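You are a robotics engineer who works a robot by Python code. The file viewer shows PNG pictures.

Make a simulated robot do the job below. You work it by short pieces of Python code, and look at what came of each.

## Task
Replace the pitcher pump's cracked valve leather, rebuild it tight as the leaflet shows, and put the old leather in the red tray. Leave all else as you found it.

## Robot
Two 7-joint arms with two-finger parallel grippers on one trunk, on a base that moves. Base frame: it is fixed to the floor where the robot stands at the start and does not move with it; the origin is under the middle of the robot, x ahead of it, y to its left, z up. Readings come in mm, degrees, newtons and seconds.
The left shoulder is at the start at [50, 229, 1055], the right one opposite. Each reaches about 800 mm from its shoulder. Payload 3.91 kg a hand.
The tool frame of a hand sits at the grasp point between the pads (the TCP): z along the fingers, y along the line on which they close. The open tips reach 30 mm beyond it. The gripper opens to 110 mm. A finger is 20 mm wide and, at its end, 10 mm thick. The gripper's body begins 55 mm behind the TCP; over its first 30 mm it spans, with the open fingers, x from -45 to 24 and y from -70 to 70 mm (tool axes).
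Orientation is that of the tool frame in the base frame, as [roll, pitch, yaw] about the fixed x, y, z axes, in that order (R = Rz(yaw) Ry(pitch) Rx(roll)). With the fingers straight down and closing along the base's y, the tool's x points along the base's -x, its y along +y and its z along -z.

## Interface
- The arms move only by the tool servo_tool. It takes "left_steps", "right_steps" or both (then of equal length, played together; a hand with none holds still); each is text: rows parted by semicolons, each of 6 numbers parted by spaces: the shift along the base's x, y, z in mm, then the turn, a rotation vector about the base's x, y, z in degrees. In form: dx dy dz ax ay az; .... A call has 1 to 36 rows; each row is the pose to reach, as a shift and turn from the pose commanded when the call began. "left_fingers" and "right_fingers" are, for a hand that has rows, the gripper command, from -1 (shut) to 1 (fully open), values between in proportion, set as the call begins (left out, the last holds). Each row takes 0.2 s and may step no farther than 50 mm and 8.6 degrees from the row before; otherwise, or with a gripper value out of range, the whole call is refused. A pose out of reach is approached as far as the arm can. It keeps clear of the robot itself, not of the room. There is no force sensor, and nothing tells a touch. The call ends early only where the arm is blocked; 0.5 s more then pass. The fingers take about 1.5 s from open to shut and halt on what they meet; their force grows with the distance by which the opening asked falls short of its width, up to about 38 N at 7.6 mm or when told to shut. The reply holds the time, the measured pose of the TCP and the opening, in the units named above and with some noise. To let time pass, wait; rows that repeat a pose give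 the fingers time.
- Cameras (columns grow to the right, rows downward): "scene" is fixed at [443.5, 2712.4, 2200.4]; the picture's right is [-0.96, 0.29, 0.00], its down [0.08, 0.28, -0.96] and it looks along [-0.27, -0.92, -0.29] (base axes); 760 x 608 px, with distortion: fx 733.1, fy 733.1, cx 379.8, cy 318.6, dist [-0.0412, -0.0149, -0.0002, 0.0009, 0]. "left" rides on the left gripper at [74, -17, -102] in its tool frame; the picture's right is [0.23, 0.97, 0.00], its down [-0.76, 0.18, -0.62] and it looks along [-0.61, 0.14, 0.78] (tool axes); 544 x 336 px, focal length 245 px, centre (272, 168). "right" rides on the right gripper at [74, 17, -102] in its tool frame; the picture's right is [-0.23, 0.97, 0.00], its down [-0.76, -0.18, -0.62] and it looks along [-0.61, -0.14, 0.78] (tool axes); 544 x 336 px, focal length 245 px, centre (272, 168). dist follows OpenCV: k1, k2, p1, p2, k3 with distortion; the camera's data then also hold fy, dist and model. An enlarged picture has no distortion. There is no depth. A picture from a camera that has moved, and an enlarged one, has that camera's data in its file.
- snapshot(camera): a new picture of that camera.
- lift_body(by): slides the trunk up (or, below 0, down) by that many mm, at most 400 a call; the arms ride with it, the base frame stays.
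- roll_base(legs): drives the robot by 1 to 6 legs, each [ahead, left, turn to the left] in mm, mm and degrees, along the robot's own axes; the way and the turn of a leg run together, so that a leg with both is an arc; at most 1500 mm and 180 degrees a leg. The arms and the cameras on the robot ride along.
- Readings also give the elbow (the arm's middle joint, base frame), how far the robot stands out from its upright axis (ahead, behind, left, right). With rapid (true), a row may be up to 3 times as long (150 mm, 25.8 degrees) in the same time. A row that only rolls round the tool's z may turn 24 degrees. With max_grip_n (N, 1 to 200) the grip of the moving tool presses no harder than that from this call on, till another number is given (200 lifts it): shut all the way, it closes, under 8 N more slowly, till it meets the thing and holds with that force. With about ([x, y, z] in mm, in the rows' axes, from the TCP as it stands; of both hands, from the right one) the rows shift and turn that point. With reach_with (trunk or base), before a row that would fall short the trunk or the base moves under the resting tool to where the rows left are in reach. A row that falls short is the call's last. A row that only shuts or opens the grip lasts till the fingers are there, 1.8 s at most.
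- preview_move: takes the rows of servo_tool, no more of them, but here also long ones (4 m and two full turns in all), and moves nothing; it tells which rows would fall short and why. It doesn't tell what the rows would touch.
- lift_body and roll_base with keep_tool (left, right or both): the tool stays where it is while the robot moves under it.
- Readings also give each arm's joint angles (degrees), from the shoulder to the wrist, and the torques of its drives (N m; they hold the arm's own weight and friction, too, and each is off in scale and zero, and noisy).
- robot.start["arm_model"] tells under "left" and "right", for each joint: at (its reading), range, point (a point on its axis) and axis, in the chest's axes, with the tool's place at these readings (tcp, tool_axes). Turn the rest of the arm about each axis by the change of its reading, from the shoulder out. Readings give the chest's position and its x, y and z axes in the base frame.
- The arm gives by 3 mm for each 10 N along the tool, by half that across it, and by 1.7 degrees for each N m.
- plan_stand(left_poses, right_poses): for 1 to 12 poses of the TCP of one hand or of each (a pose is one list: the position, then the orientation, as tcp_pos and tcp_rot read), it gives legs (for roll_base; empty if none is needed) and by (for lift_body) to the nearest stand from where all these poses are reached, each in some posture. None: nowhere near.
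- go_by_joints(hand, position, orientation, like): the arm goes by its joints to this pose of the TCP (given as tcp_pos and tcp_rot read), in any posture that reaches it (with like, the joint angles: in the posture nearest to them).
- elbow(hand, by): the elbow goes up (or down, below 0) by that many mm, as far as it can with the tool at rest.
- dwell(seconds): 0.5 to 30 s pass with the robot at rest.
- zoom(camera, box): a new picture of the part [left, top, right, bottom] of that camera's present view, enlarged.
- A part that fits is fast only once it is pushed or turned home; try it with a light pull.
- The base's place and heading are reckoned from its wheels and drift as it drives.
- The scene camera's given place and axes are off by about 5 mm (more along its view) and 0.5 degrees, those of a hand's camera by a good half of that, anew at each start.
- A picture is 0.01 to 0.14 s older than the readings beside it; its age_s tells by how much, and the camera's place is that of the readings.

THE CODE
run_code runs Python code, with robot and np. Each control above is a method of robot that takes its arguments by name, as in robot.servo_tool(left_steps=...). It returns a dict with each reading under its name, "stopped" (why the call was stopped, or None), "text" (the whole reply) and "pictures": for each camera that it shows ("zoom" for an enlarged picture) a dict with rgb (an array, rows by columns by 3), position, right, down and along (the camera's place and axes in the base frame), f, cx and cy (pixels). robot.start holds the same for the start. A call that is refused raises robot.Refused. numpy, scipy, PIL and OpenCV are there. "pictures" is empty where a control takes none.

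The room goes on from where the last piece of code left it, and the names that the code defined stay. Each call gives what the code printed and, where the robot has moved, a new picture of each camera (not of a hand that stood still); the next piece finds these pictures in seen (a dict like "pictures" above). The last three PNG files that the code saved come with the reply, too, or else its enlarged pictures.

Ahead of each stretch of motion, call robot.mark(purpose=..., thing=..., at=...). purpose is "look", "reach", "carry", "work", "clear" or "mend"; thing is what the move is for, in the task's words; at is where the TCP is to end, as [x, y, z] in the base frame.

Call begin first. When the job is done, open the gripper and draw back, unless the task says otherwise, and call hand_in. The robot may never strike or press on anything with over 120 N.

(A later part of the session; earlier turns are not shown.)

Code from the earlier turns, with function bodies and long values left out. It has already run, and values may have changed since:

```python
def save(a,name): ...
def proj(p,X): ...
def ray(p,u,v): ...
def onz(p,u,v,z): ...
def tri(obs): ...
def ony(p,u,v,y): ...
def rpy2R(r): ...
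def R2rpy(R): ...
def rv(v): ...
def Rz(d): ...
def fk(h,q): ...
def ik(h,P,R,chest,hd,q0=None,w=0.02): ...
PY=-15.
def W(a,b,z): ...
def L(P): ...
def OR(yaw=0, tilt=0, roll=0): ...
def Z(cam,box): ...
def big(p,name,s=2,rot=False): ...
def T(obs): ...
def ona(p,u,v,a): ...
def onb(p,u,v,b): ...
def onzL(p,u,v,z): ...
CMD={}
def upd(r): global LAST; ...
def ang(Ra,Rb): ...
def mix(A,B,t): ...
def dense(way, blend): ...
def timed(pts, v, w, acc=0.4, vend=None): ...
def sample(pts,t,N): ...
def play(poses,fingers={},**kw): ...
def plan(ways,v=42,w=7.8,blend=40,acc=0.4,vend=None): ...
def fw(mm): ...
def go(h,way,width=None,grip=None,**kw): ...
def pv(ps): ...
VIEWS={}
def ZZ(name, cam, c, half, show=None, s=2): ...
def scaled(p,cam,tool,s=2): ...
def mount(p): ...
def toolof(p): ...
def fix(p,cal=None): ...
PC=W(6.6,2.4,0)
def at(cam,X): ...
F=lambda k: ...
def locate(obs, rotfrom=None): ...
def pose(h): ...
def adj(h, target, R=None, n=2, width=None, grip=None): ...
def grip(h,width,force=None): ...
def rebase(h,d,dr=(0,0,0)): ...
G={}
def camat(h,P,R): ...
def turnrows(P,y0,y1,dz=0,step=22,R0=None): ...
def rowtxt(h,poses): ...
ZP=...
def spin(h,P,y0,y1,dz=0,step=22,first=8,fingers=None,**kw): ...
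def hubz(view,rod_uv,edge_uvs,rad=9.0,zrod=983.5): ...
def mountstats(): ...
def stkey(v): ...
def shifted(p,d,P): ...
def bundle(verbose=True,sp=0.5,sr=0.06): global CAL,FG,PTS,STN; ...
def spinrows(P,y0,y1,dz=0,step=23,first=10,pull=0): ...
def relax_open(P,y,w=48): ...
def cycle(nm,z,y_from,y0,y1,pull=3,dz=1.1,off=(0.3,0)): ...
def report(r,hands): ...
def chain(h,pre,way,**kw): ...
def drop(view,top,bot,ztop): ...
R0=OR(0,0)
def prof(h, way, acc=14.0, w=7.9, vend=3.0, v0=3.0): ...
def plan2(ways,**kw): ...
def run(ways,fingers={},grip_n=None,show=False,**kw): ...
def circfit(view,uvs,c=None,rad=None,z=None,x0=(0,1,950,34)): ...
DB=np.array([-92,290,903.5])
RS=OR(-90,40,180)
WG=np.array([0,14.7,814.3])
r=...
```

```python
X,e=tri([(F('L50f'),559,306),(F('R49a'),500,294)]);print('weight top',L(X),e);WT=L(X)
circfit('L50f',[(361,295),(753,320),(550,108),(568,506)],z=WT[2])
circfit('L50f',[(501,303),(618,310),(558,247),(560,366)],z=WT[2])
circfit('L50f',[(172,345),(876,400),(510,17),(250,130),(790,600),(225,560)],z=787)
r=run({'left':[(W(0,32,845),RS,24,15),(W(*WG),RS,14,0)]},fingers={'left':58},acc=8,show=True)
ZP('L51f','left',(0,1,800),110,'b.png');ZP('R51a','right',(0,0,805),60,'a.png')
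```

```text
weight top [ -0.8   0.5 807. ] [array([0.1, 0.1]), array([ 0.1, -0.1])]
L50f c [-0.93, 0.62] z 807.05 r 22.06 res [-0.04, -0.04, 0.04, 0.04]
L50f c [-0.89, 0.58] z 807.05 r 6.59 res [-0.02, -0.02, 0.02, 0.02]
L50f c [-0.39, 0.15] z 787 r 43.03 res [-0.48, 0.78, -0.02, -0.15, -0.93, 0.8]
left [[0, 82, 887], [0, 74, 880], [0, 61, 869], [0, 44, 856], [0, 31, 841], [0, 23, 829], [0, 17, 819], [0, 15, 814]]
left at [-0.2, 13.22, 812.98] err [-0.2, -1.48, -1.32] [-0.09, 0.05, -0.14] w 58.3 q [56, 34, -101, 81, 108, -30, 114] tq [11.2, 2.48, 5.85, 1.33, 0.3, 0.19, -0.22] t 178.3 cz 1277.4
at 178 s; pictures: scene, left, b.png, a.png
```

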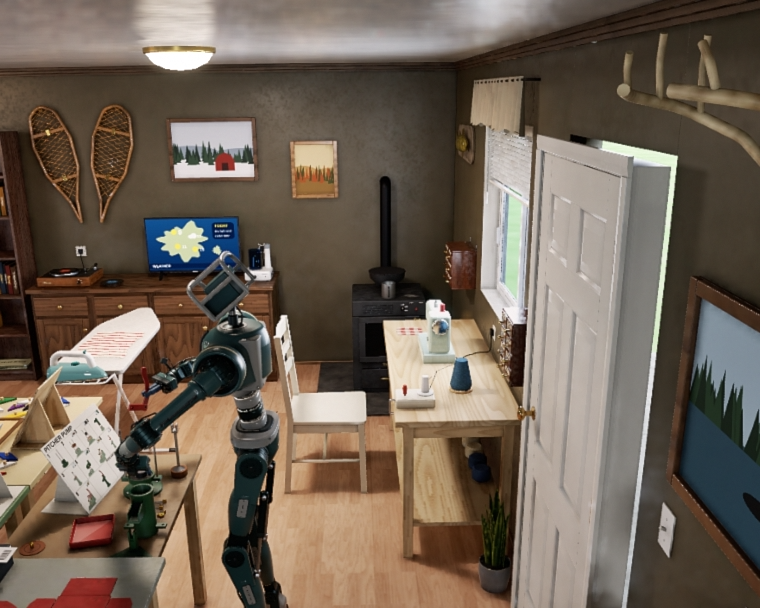

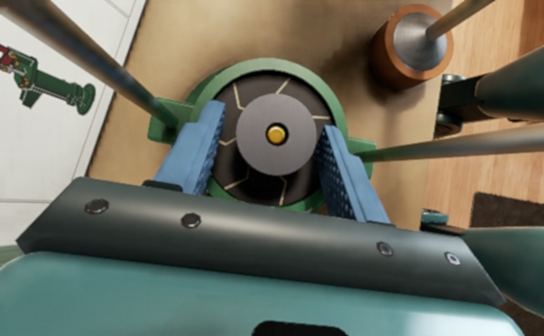

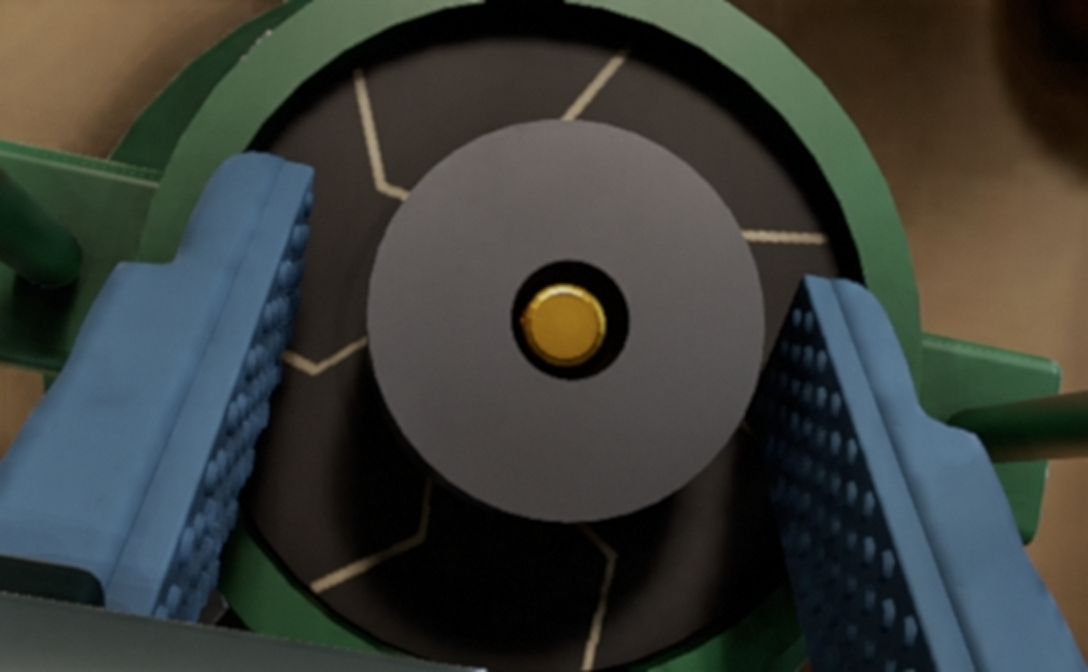

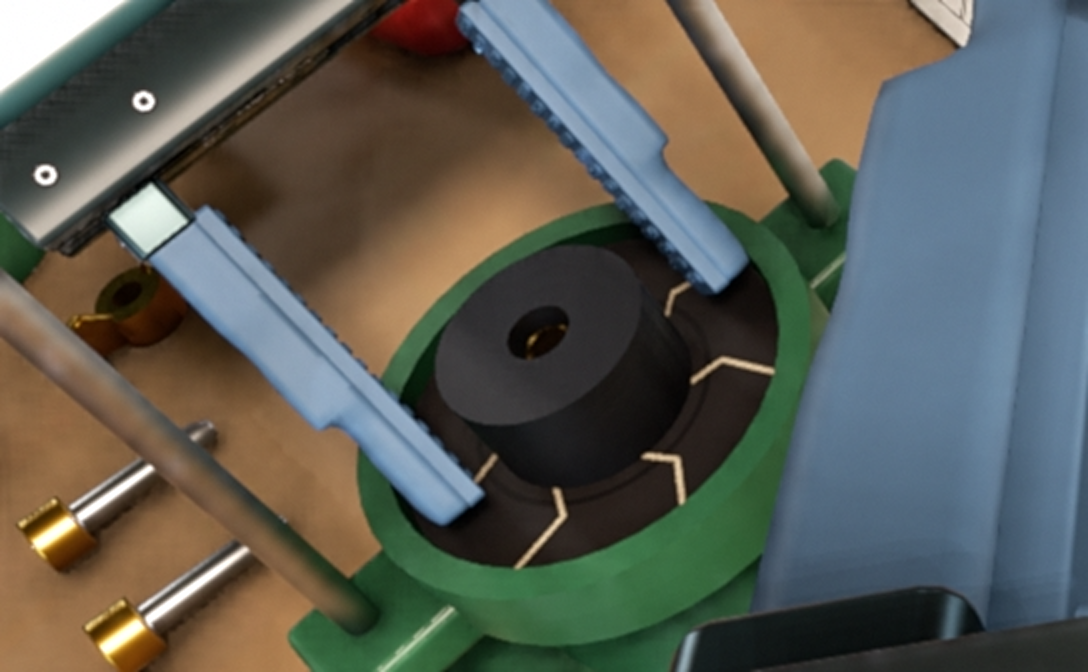

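```python
r=play({'left':[(W(-0.4,15,815.3),RS)]*3},{'left':-1})
G['weight']=pose('left');ZP('L52f','left',(0,1,800),110)
zoff=G['weight'][0][2]-783.5
DW=np.array([35,130,720+zoff+0.3])
robot.mark(purpose='carry',thing='valve weight',at=W(*DW).round(0).tolist())
r=run({'left':[(W(-0.4,15,855),RS,14,12),(W(5,90,850),RS,30,30),(W(35,130,800),RS,30,25),(W(35,130,DW[2]+10),RS,24,0),(W(*DW),RS,5,0)]},acc=10,show=True)
ZZ('L53f','left',(272,130),110,'b.png');ZP('R53a','right',(0,0,795),45,'a.png');ZZ('S53','scene',(122,500),25,'c.png',s=1)
```

```text
left at [0.21, 14.09, 814.26] err [0.61, -0.91, -1.04] [-0.09, -0.01, -0.04] w 43.6 q [56, 34, -101, 81, 107, -30, 114] tq [11.51, 2.29, 5.85, 1.57, 0.21, 0.41, -0.22] t 179.4 cz 1277.4
left [[0, 15, 822], [0, 15, 836], [0, 16, 849], [0, 27, 854], [2, 48, 853], [5, 77, 849], [14, 101, 835], [26, 119, 814], [34, 129, 790], [35, 130, 770], [35, 130, 761], [35, 130, 756], [35, 130, 751]]
left at [33.88, 129.48, 751.52] err [-1.12, -0.52, 0.46] [0.03, -0.07, -0.14] w 43.6 q [45, 34, -87, 55, 124, -45, 79] tq [12.34, 4.56, 5.27, 1.65, 0.73, -0.09, -0.21] t 182.3 cz 1277.1
at 182 s; pictures: scene, left, b.png, a.png, c.png
```

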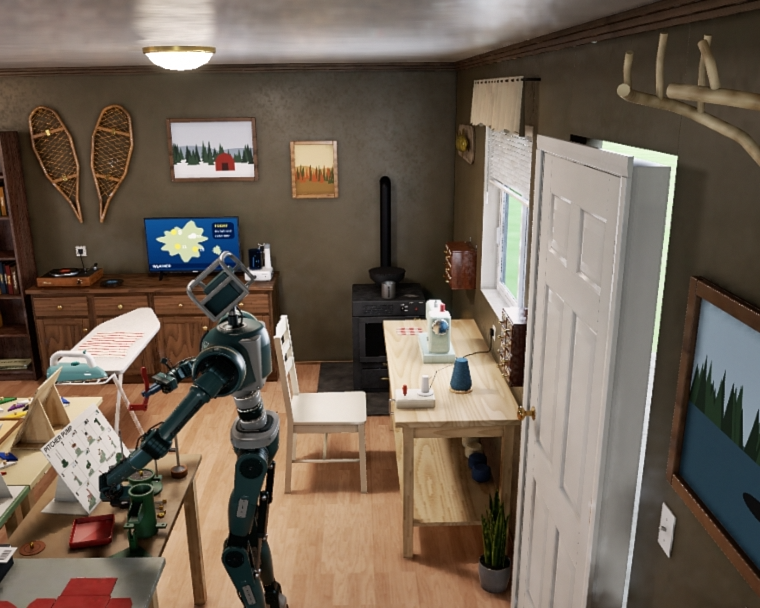

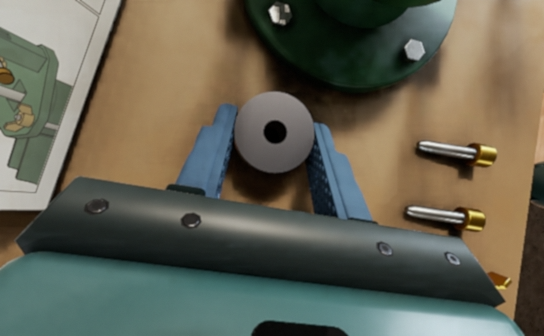

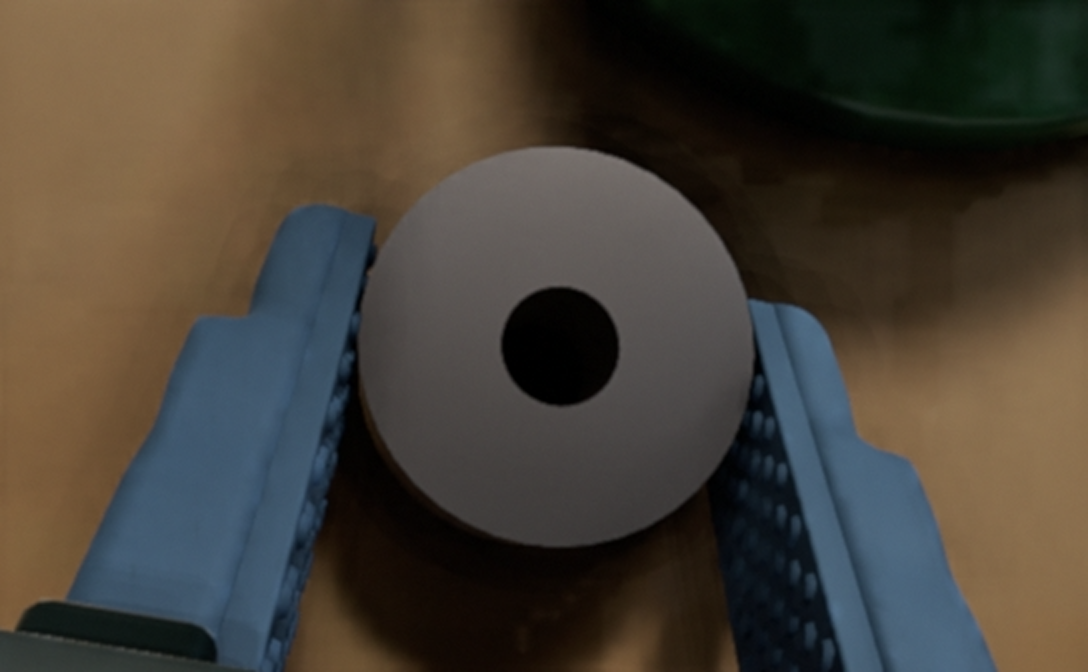

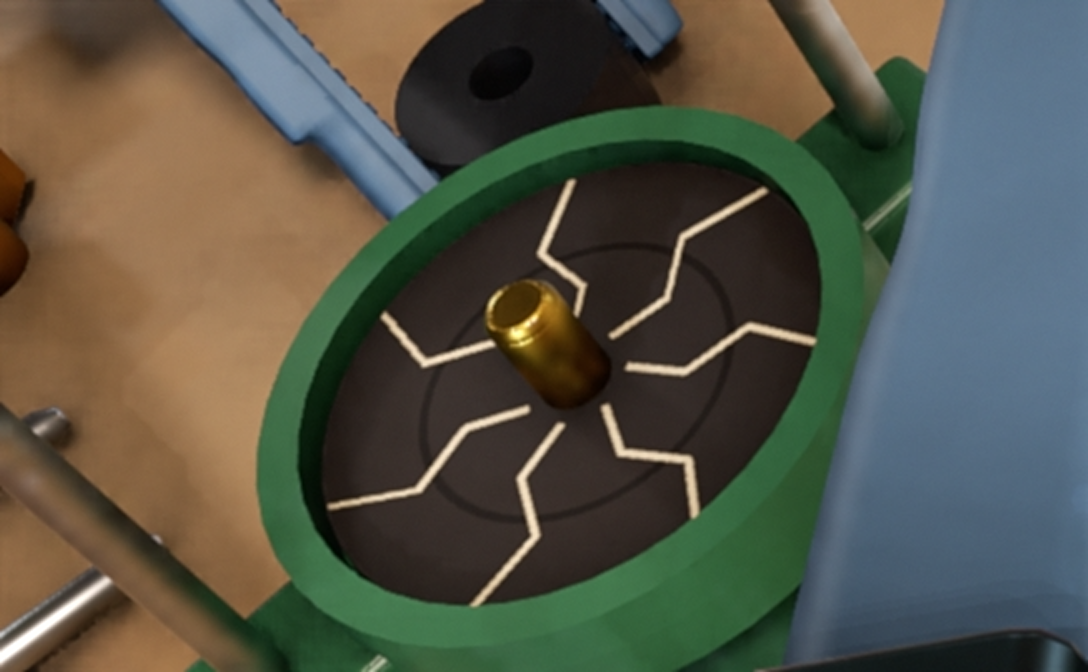

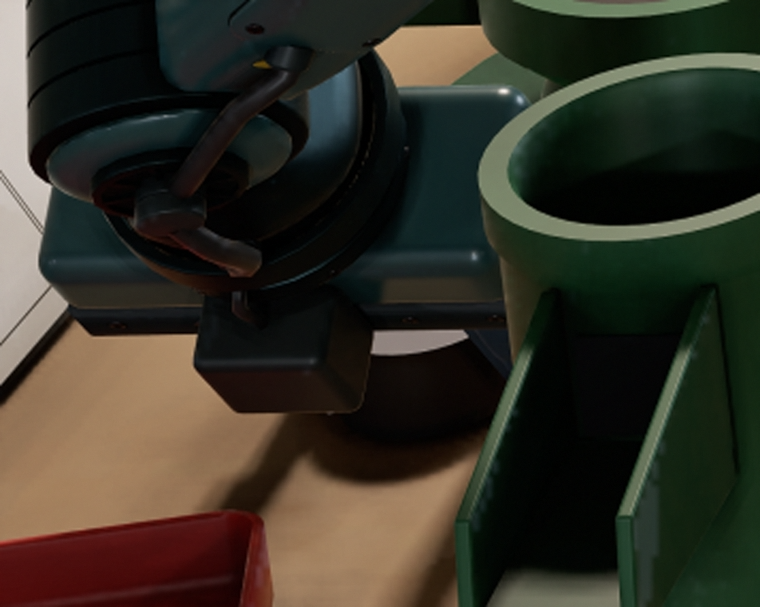

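```python
robot.mark(purpose='clear',thing='valve weight',at=W(*DW).round(0).tolist())
r=play({'left':[(CMD['left'][0]-[0,0,0.5],RS)]*3},{'left':fw(56)})
G['weight_down']=pose('left');ZZ('L54f','left',(272,130),110)
LG=np.array([-0.4,15.5,816.5])
robot.mark(purpose='reach',thing='cracked valve leather',at=W(*LG).round(0).tolist())
r=run({'left':[(W(35,130,800),RS,30,25),(W(2,75,852),RS,32,25),(W(-0.4,28,836),RS,26,10),(W(*LG),RS,10,0)]},acc=10,show=True)
ZP('L55f','left',(0,1,790),110,'b.png');ZP('R55a','right',(0,0,800),60,'a.png')
```

```text
left at [33.99, 129.14, 751.62] err [-1.01, -0.86, 1.06] [0.05, -0.07, -0.13] w 56.4 q [45, 34, -87, 55, 124, -45, 79] tq [11.0, 4.95, 4.79, 1.0, 0.55, -0.16, -0.24] t 183.3 cz 1277.1
left [[35, 130, 757], [35, 130, 774], [32, 125, 799], [22, 108, 820], [10, 88, 840], [3, 66, 847], [0, 42, 841], [0, 25, 831], [0, 19, 822], [0, 15, 816]]
left at [-1.14, 14.37, 816.24] err [-0.74, -1.13, -0.26] [-0.1, -0.09, -0.03] w 56.4 q [57, 34, -102, 82, 107, -30, 115] tq [11.42, 2.68, 5.57, 1.41, 0.31, 0.29, -0.25] t 185.8 cz 1277.0
at 186 s; pictures: scene, left, b.png, a.png
```

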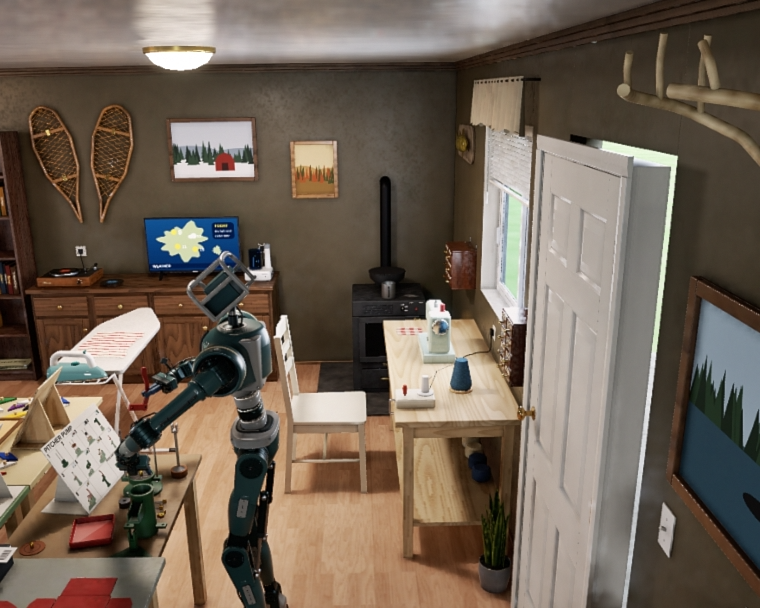

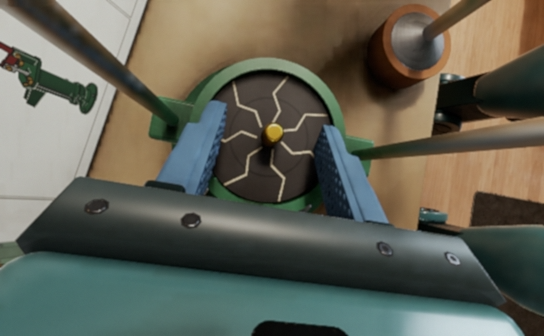

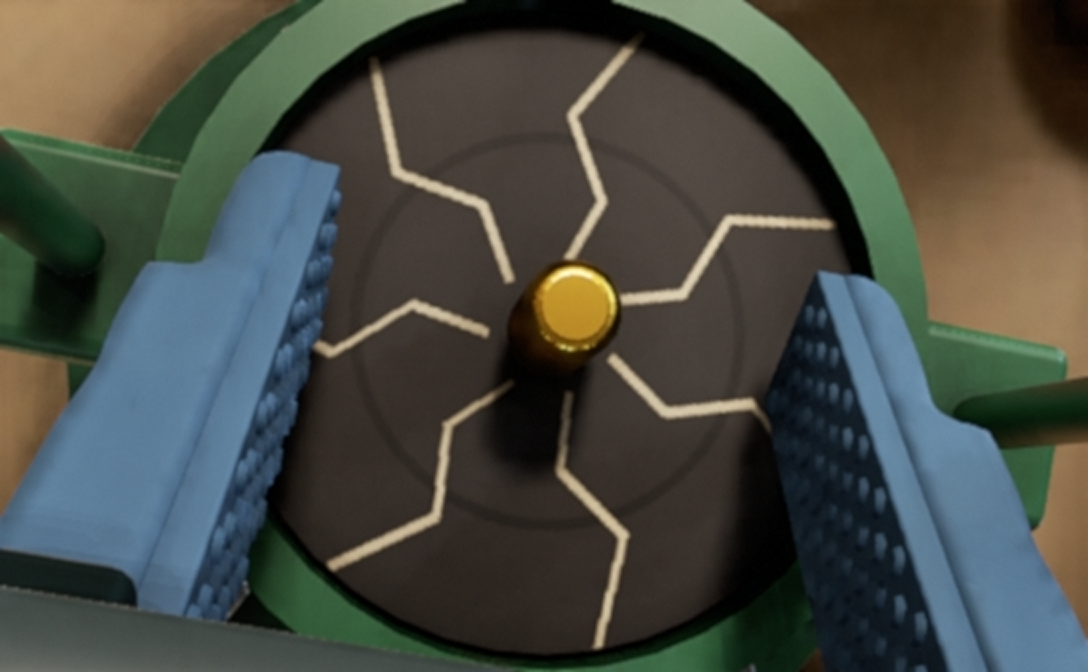

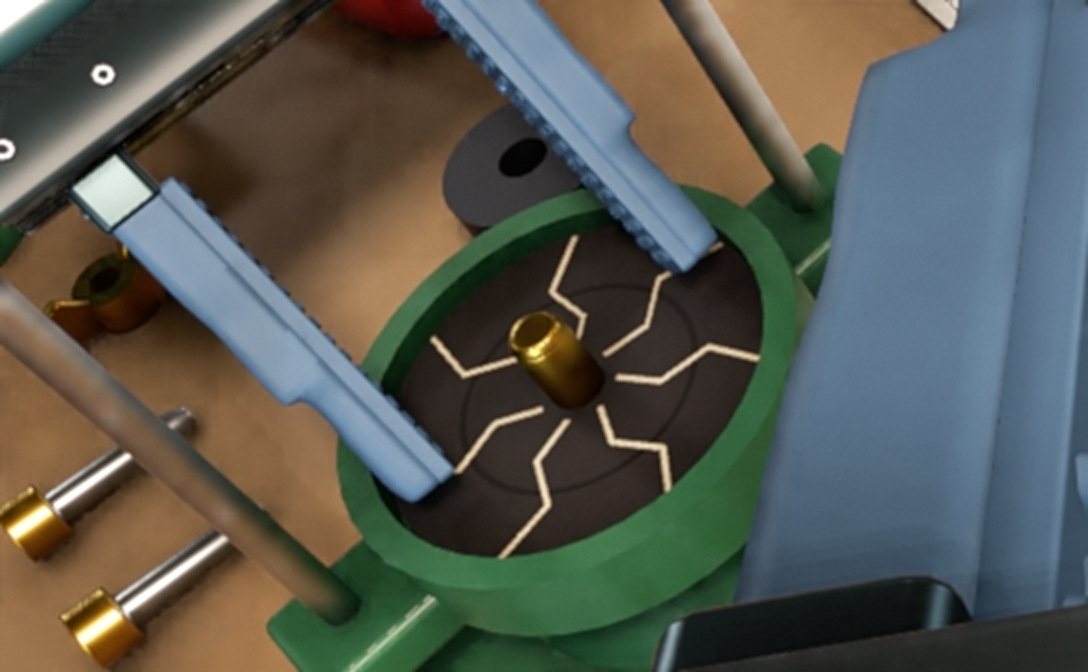

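```python
X,e=tri([(F('L55f'),574,307),(F('R55a'),535,330)]);print('stud top',L(X),e)
for (a,b) in [((729,220),(548,504)),((573,116),(709,347)),((398,173),(660,277)),((625,537),(498,423))]: pass
circfit('L55f',[(352,330),(745,340),(545,134),(555,526)],c=L(X)[:2],x0=(0,0,783,24))
r=play({'left':[(W(-0.2,15.5,816.5),RS)]*3},{'left':-1})
G['oldleather']=pose('left');ZP('L56f','left',(0,1,790),110)
chest=np.array(r['chest position']);q=r['left_joint angles']
low=chest-[0,0,190]
for n,P,R,c in (('over tray',W(89,311,975),OR(-60,40,180),chest),('tray',W(89,311,762),OR(-60,40,180),low),('mid',W(170,360,830),OR(-30,40,180),low),('new',W(261,385,757),OR(0,40,180),low),('new-15',W(261,389,757),OR(-15,40,180),low)):
    q,e,el=ik('left',P,R,c,PY,q);print(n,np.round(q),round(e,1),L(el))
```

```text
stud top [ -0.7  -1.  803.7] [array([-4.2, -1.5]), array([-2.3,  1.4])]
L55f c [-0.69, -1.01] z 786.48 r 25.46 res [-0.29, 0.57, -0.57, 0.28]
left at [-1.61, 15.31, 816.75] err [-1.41, -0.19, 0.25] [-0.05, -0.02, 0.03] w 10.0 q [57, 34, -102, 82, 107, -30, 115] tq [11.34, 3.07, 5.53, 1.58, 0.32, 0.19, -0.27] t 187.1 cz 1277.0
over tray [ 68.  69. -89.  81. 124. -47. 112.] 0.0 [-249.2  463.2 1227.6]
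tray [ 65.  67. -89.  79. 126. -45. 109.] 0.0 [-244.1  459.2 1028.2]
mid [ 78.  65. -93.  75. 109. -38. 149.] 0.0 [-224.2  453.6 1053.9]
new [  87.   37. -137.   45.  133.  -16.  172.] 0.1 [-115.9  357.3 1059.6]
new-15 [  78.   39. -115.   33.  144.  -30.  135.] 0.0 [-125.2  361.5 1024.9]
at 187 s; pictures: scene, left, 500_zoom.png
```

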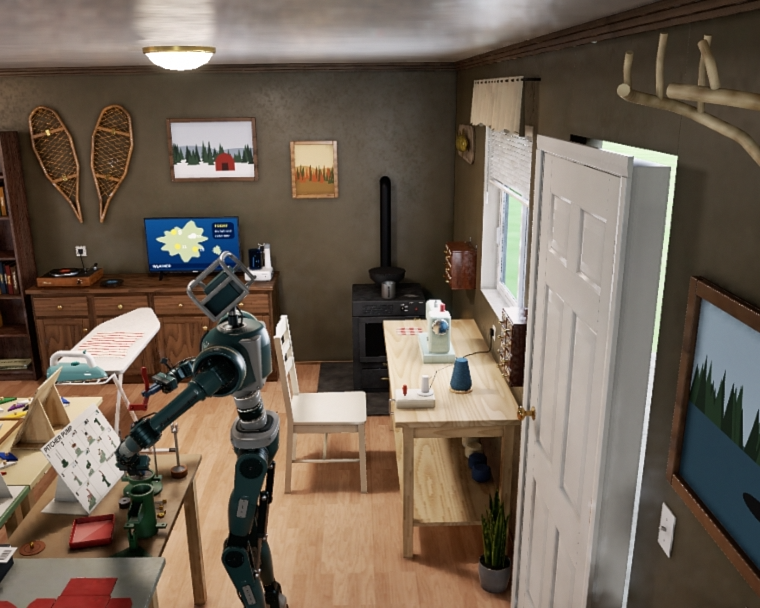

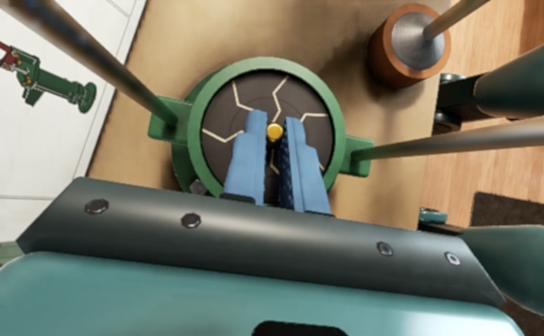

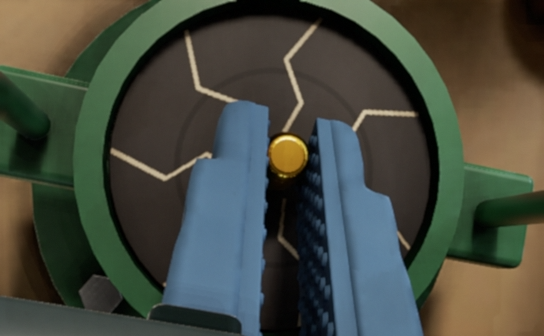

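```python
RT=OR(-60,40,180)
TR=np.array([96,299])-15*np.array([np.cos(np.radians(-60)),np.sin(np.radians(-60))])
robot.mark(purpose='carry',thing='cracked valve leather',at=W(*TR,762).round(0).tolist())
r=run({'left':[(W(-0.2,15.5,848),RS,12,12),(W(3,120,880),RS,36,45),(W(*TR,975),RT,42,0)]},acc=12,show=True)
ZP('R57a','right',(0,0,790),45,'a.png');ZZ('L57f','left',(272,110),170,'b.png')
print(L(r['left_elbow']),L(r['right_elbow']))
```

```text
left [[0, 15, 824], [0, 15, 835], [0, 20, 848], [1, 39, 855], [1, 68, 864], [4, 102, 875], [12, 138, 890], [26, 172, 906], [41, 204, 922], [55, 237, 938], [69, 268, 953], [79, 291, 965], [85, 305, 972], [87, 310, 974], [89, 312, 975]]
left at [89.45, 311.04, 974.54] err [0.95, -0.95, -0.46] [0.05, 0.02, -0.14] w 10.0 q [67, 69, -88, 81, 124, -47, 112] tq [10.55, 5.02, 7.07, -0.13, 0.57, 0.16, -0.25] t 190.4 cz 1276.5
[-250.4  462.7 1227. ] [-345.4 -565.2 1161.5]
at 190 s; pictures: scene, left, a.png, b.png
```

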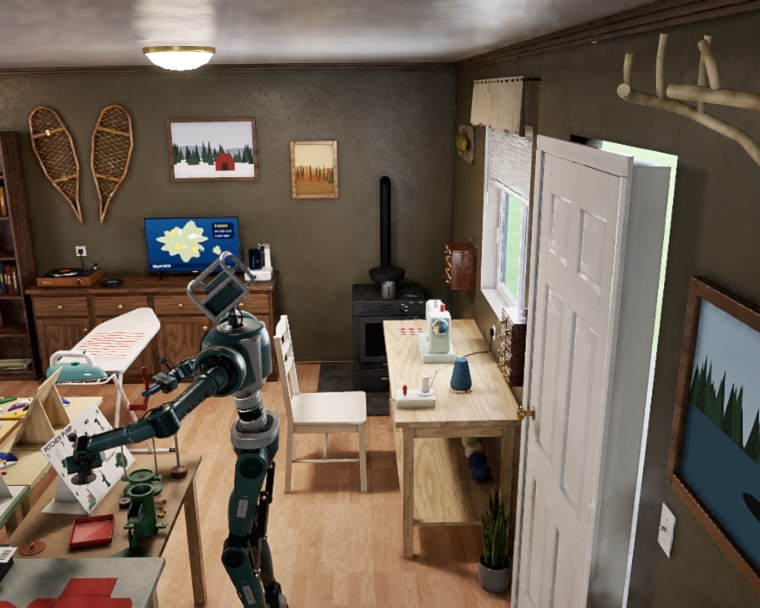

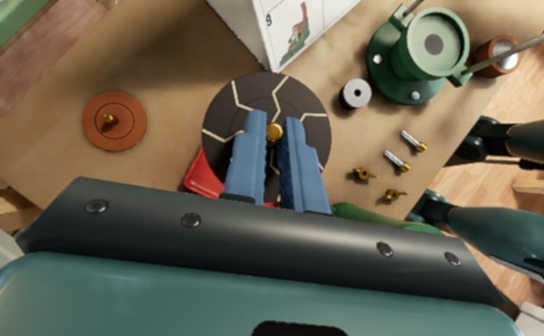

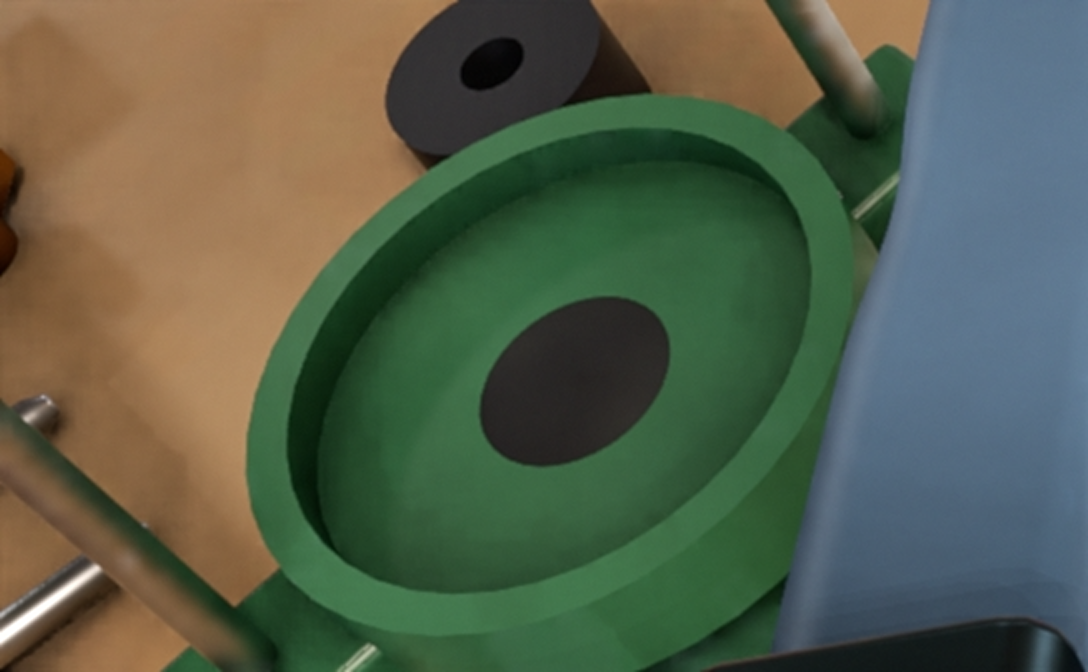

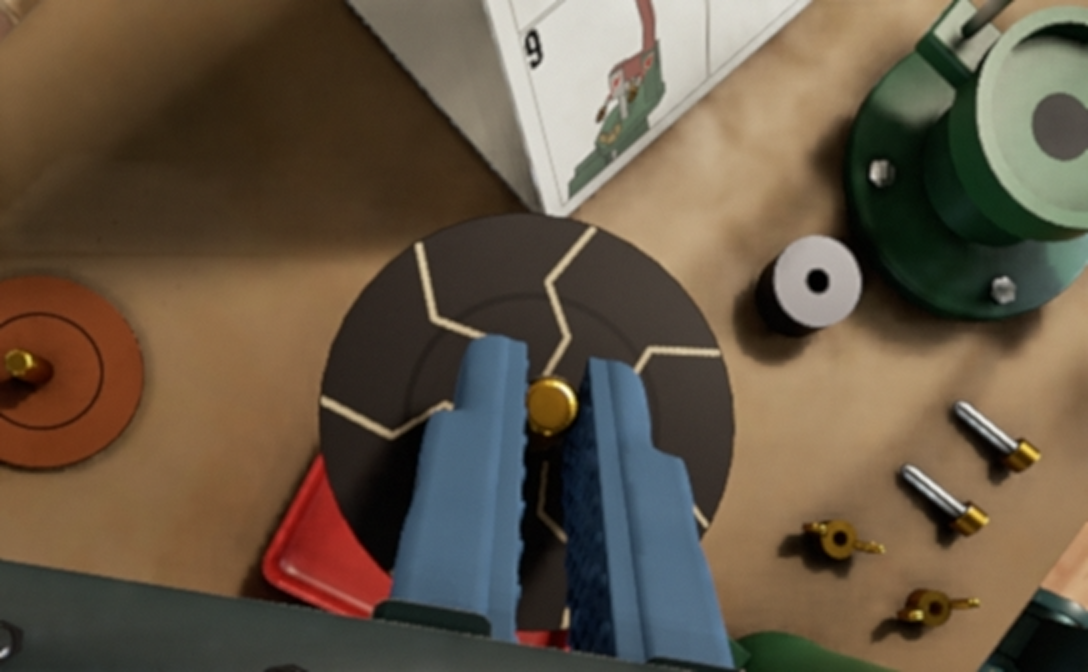

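```python
ZZ('L57n','left',(113,121),45);ZP('L57s','left',(0,0,785),55);ZP('L57w','left',(34,115,744),40)
def trunk(by,keep):
    before={h:pose(h) for h in CMD}
    r=robot.lift_body(by=by,keep_tool=keep);upd(r)
    for h in CMD:
        P,R=pose(h)
        if h!=keep and keep!='both': CMD[h]=(CMD[h][0]+[0,0,by],CMD[h][1])
    report(r,['left','right']);print(r['stopped'],L(r['left_elbow']),L(r['right_elbow']),r['robot x, y, heading'])
    return r
r=trunk(-190,'right')
ZZ('L58f','left',(272,110),170,'b.png');ZZ('S58','scene',(95,520),45,'c.png',s=1)
```

```text
left at [89.79, 310.85, 786.32] err [1.29, -1.14, 1.32] [0.03, -0.08, -0.2] w 10.0 q [69, 69, -91, 81, 126, -46, 111] tq [9.85, 4.74, 7.09, -0.33, 0.55, 0.27, -0.26] t 194.2 cz 1089.6
right at [14.0, -266.69, 1025.69] err [-1.0, -1.69, 0.69] [0.01, 0.07, -0.12] w 9.6 q [55, 89, -60, 131, -62, 12, -32] tq [6.83, 4.14, 7.12, 0.3, 0.32, -1.66, -0.2] t 194.2 cz 1089.6
None [-248.3  460.7 1041.9] [-348.4 -585.3 1084.9] [213.1, 93.0, -15.3]
at 194 s; pictures: scene, left, b.png, c.png
```

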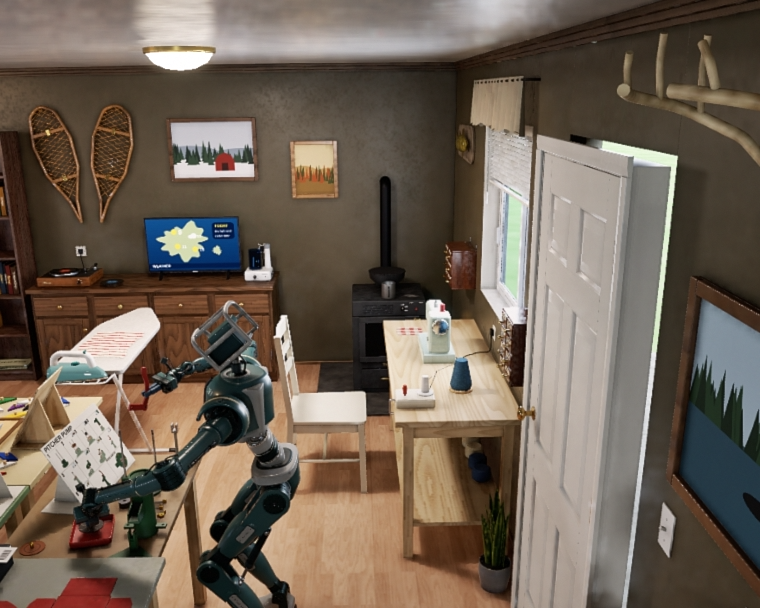

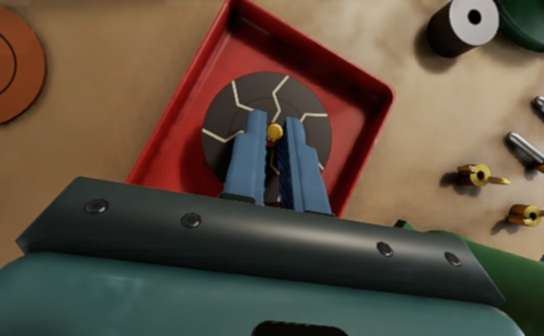

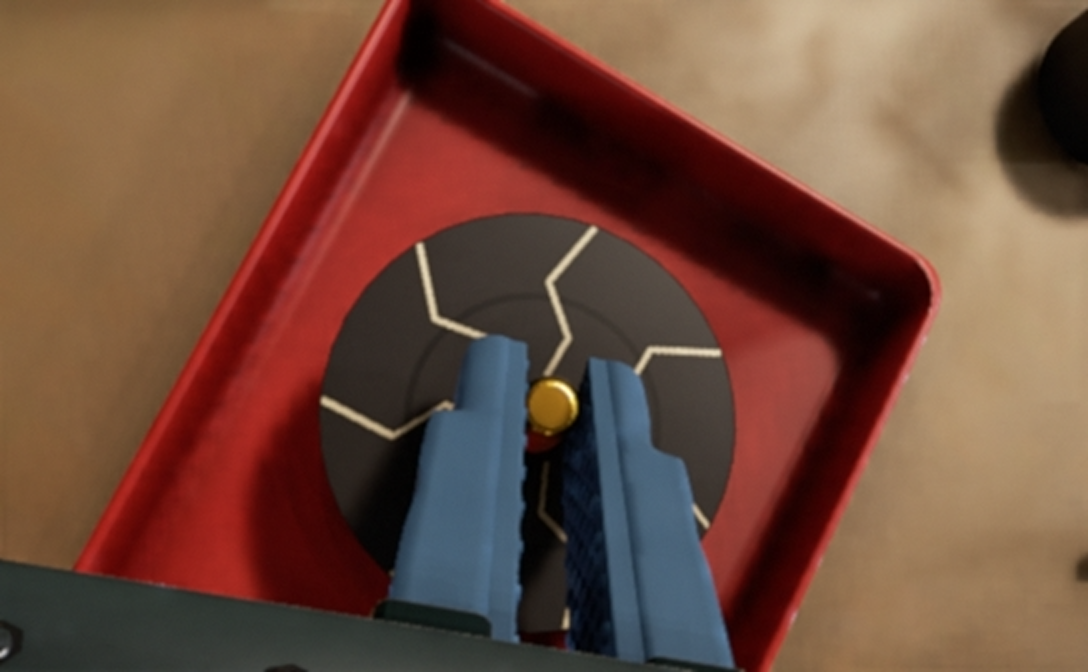

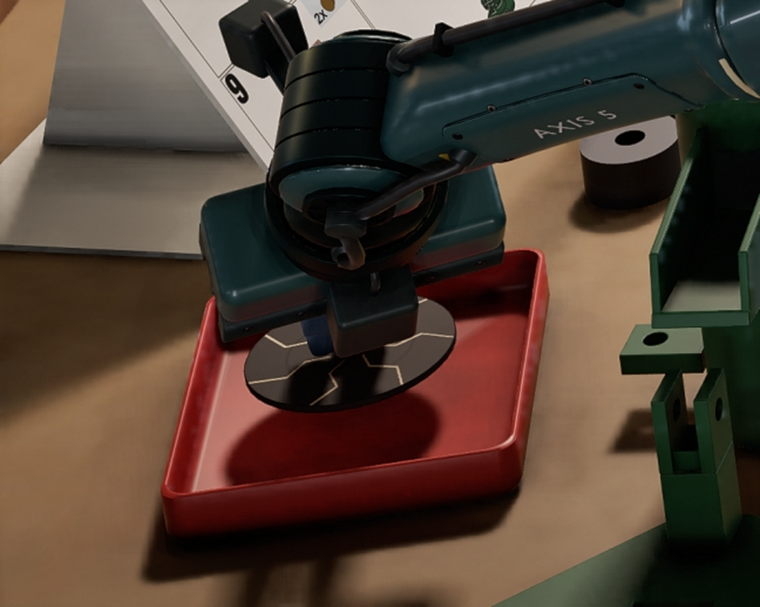

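```python
r=run({'left':[(W(*TR,766),RT,12,0),(W(*TR,759.3),RT,4,0)]},acc=6)
ZZ('S59','scene',(92,530),25,'c.png',s=1)
save(VIEWS['L57n']['rgb'],'a.png');save(VIEWS['L57s']['rgb'],'b.png')
```

```text
left at [89.81, 312.46, 760.25] err [1.31, 0.47, 0.95] [-0.0, 0.0, -0.11] w 10.0 q [65, 67, -90, 78, 127, -45, 107] tq [9.92, 5.4, 7.17, -0.3, 0.61, 0.27, -0.23] t 195.5 cz 1089.7
at 196 s; pictures: scene, left, c.png, a.png, b.png
```

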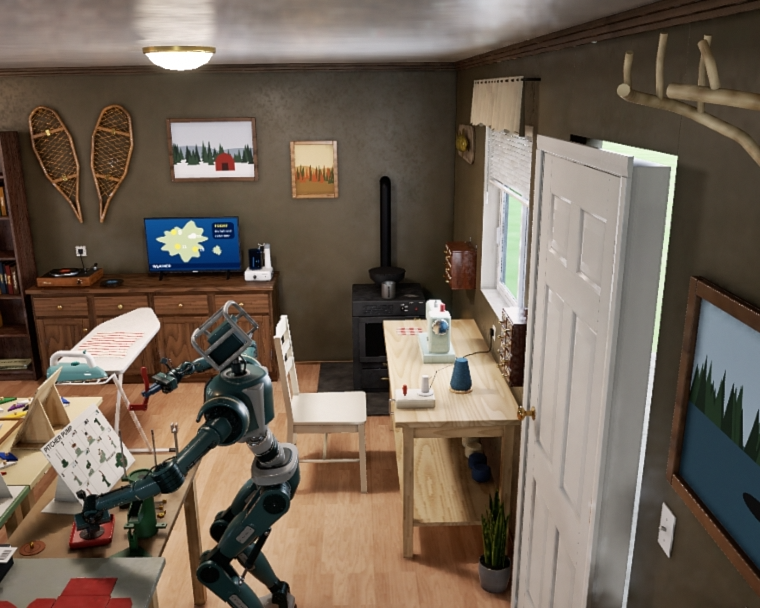

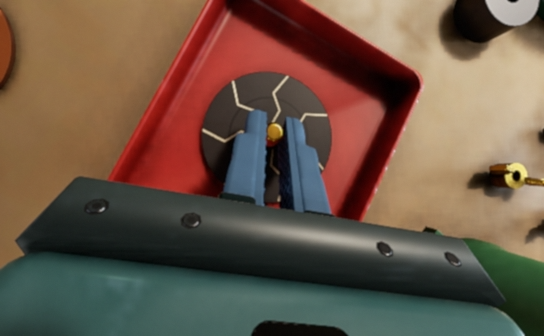

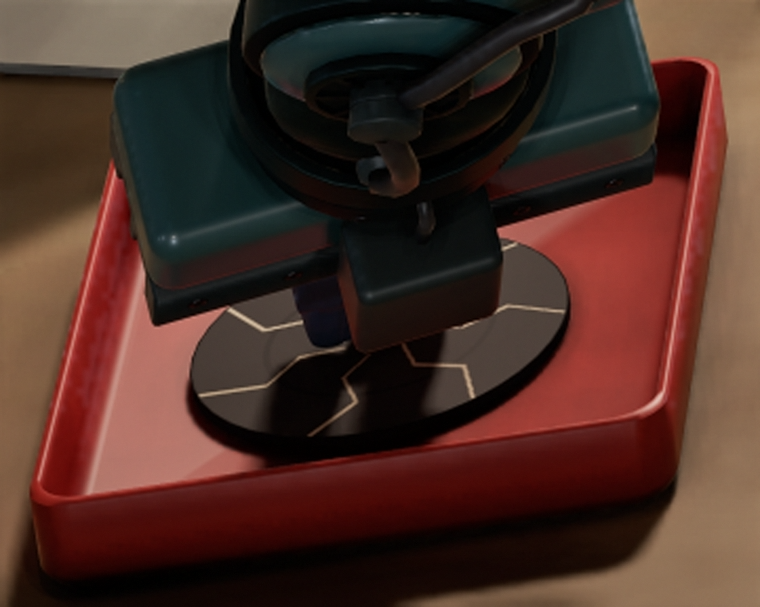

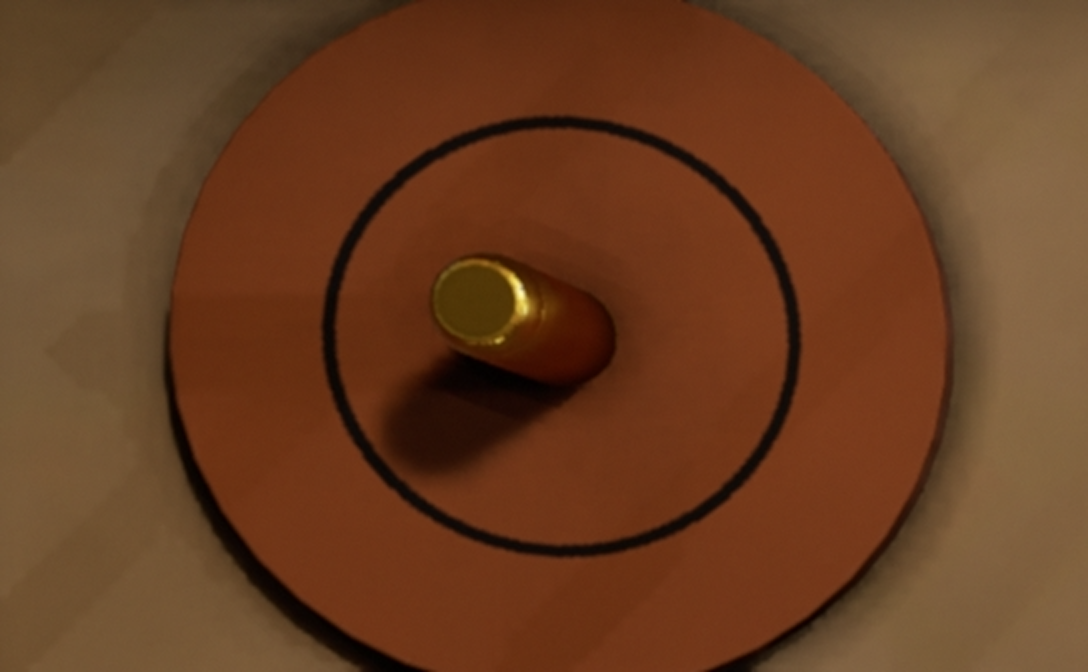

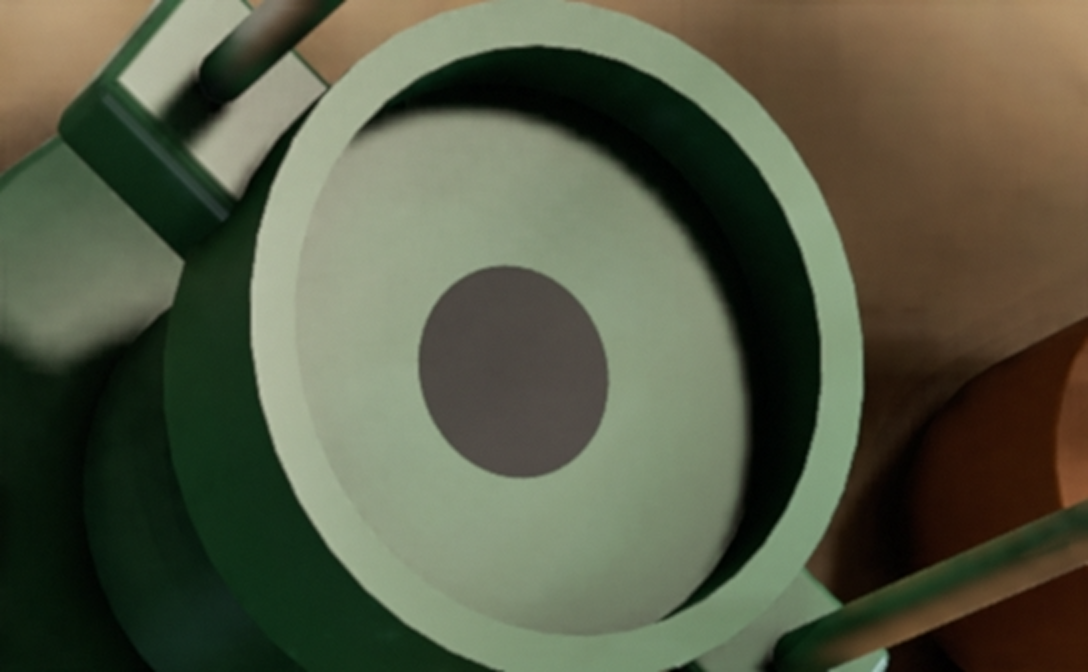

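```python
c,_,_=circfit('L57n',[(327,325),(795,345),(560,121),(565,551)],z=724);print(onzL(F('L57n'),475,299,744))
X,e=tri([(F('L57s'),513,371),(F('R57a'),575,381)]);print('seat floor',L(X),e)
circfit('L57s',[(295,315),(821,365),(535,45),(575,635)],z=787.5);circfit('R57a',[(287,445),(812,265),(650,128),(455,593)],z=787.5)
robot.mark(purpose='clear',thing='cracked valve leather',at=W(*TR,760).round(0).tolist())
r=play({'left':[(CMD['left'][0]-[0,0,0.6],RT)]*3},{'left':fw(30)})
rebase('left',(0.8,-0.4,0.8))
hd=-12;RN=OR(hd,40,180);u=np.array([np.cos(np.radians(hd)),np.sin(np.radians(hd))])
NL=np.r_[c-14.5*u,756.8]
robot.mark(purpose='reach',thing='new valve leather',at=W(*NL).round(0).tolist())
r=run({'left':[(W(*TR,815),RT,26,25),(W(*(c-40*u),815),RN,40,25),(W(*(c-20*u),772),RN,24,6),(W(*NL),RN,8,0)]},acc=10,show=True)
if r:
    ZP('L60f','left',(*c,730),110,'b.png');print(L(r['left_elbow']));ZZ('S60','scene',(40,540),30,'c.png',s=1)
```

```text
L57n c [274.5, 385.08] z 724 r 25.49 res [0.05, 0.05, -0.05, -0.05]
[274.6 385.  744. ]
seat floor [ -1.1   0.9 778.6] [array([-0.2, -0.3]), array([-0.3,  0.2])]
L57s c [-1.19, 0.88] z 787.5 r 42.93 res [-0.01, -0.01, 0.01, 0.01]
R57a c [-0.82, 1.13] z 787.5 r 43.26 res [0.09, 0.1, -0.09, -0.1]
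left at [88.5, 310.49, 759.02] err [-0.0, -1.5, 0.32] [0.04, -0.08, -0.05] w 30.4 q [65, 67, -90, 78, 127, -44, 107] tq [10.1, 5.42, 6.57, -0.07, 0.49, 0.16, -0.25] t 196.7 cz 1089.7
left [[89, 312, 766], [89, 312, 782], [91, 313, 803], [102, 319, 814], [123, 331, 815], [147, 344, 815], [170, 357, 815], [194, 370, 815], [217, 383, 815], [236, 391, 807], [248, 391, 787], [255, 389, 771], [258, 389, 763], [260, 388, 757]]
left at [259.92, 388.04, 753.62] err [-0.4, -0.05, -3.18] [0.01, 0.18, 0.06] w 30.4 q [70, 41, -91, 36, 113, -33, 150] tq [15.19, 4.79, 4.27, -0.7, 0.14, 0.57, -0.18] t 200.0 cz 1090.1
[-137.8  369.8 1002.1]
at 200 s; pictures: scene, left, b.png, c.png
```

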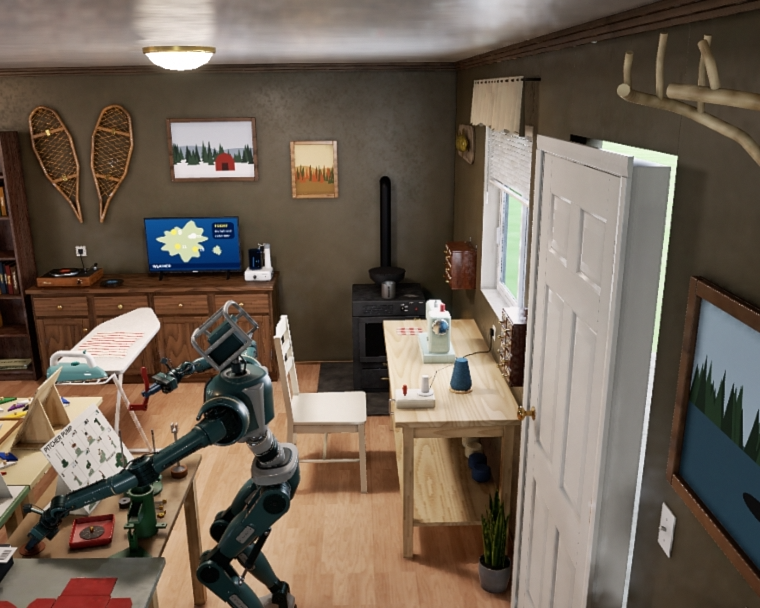

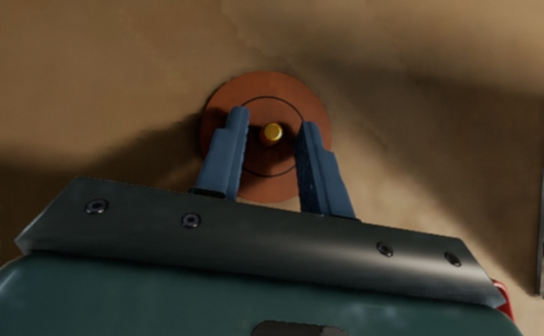

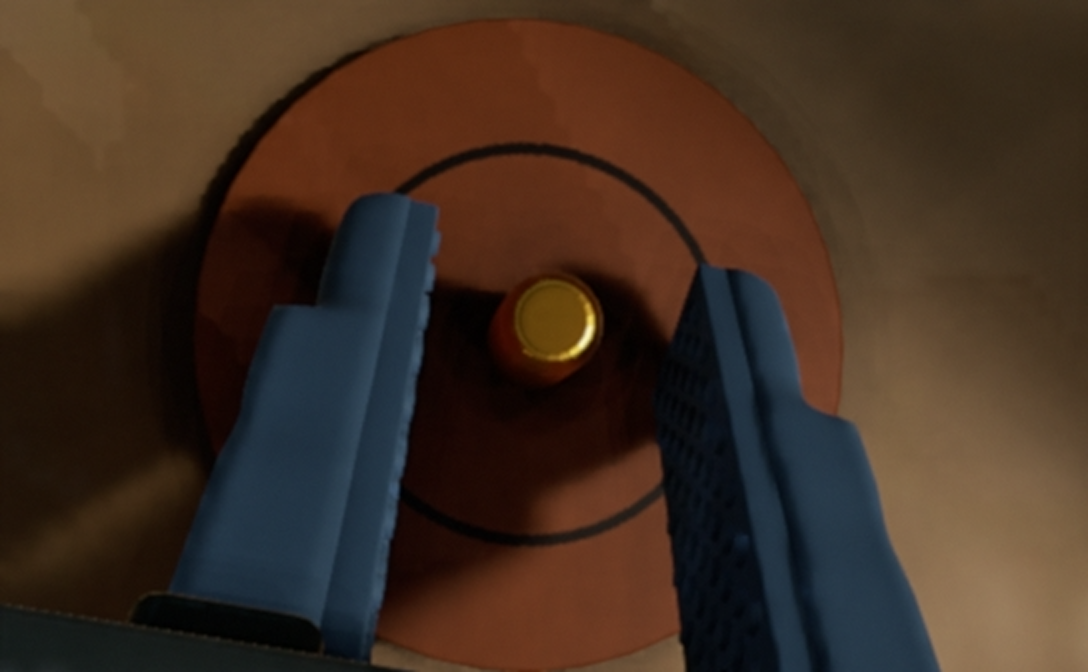

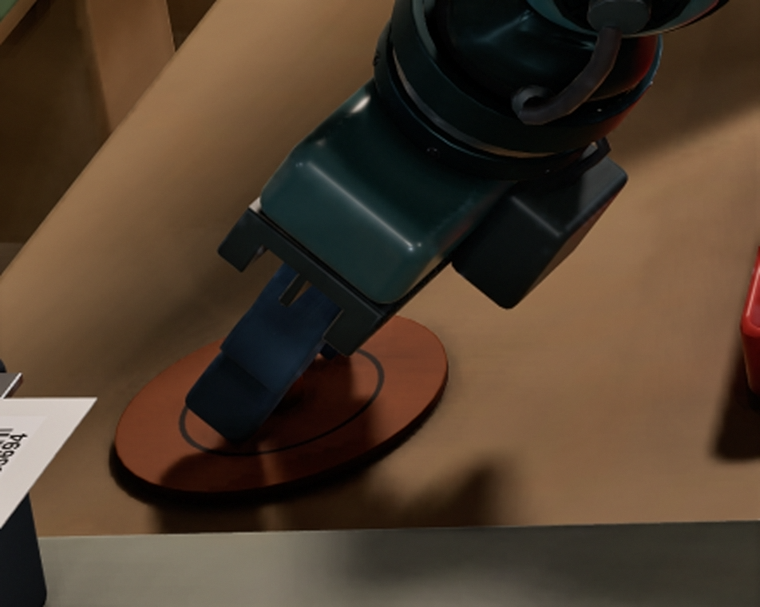

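```python
r=play({'left':[(CMD['left'][0]+[0,0,1.2],RN)]*3},{'left':-1})
G['newleather']=pose('left');ZP('L61f','left',(*c,730),110,'a.png')
robot.mark(purpose='carry',thing='new valve leather',at=W(0,15,830).round(0).tolist())
r=run({'left':[(W(*NL[:2],800),RN,20,20),(W(150,300,880),OR(-45,40,180),42,60),(W(20,140,880),RS,42,40),(W(-0.7,70,850),RS,34,20),(W(-0.7,15.2,835),RS,20,0)]},acc=10,show=True)
if r:
    ZP('L62f','left',(0,1,795),110,'b.png');ZP('R62a','right',(0,0,795),60,'c.png');print(L(r['left_elbow']))
```

```text
left at [261.38, 387.48, 756.42] err [1.06, -0.61, -1.58] [0.02, 0.14, -0.0] w 10.1 q [70, 41, -91, 37, 112, -33, 150] tq [14.91, 4.61, 4.24, -0.76, 0.18, 0.52, -0.17] t 200.6 cz 1090.1
left [[260, 388, 765], [260, 388, 781], [255, 384, 801], [239, 371, 816], [215, 352, 833], [189, 331, 852], [164, 309, 867], [140, 285, 876], [117, 259, 880], [94, 231, 880], [72, 204, 880], [49, 176, 880], [27, 145, 877], [11, 110, 867], [3, 81, 855], [-1, 55, 846], [-1, 36, 841], [-1, 21, 837], [-1, 15, 835]]
left at [-1.65, 14.26, 833.79] err [-0.95, -0.94, -1.21] [0.1, -0.12, -0.09] w 10.0 q [81, 47, -99, 109, 103, -43, 142] tq [11.31, 1.98, 7.38, 0.47, 0.45, 0.53, -0.29] t 204.9 cz 1084.9
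[-145.9  391.6 1046.9]
at 205 s; pictures: scene, left, a.png, b.png, c.png
```

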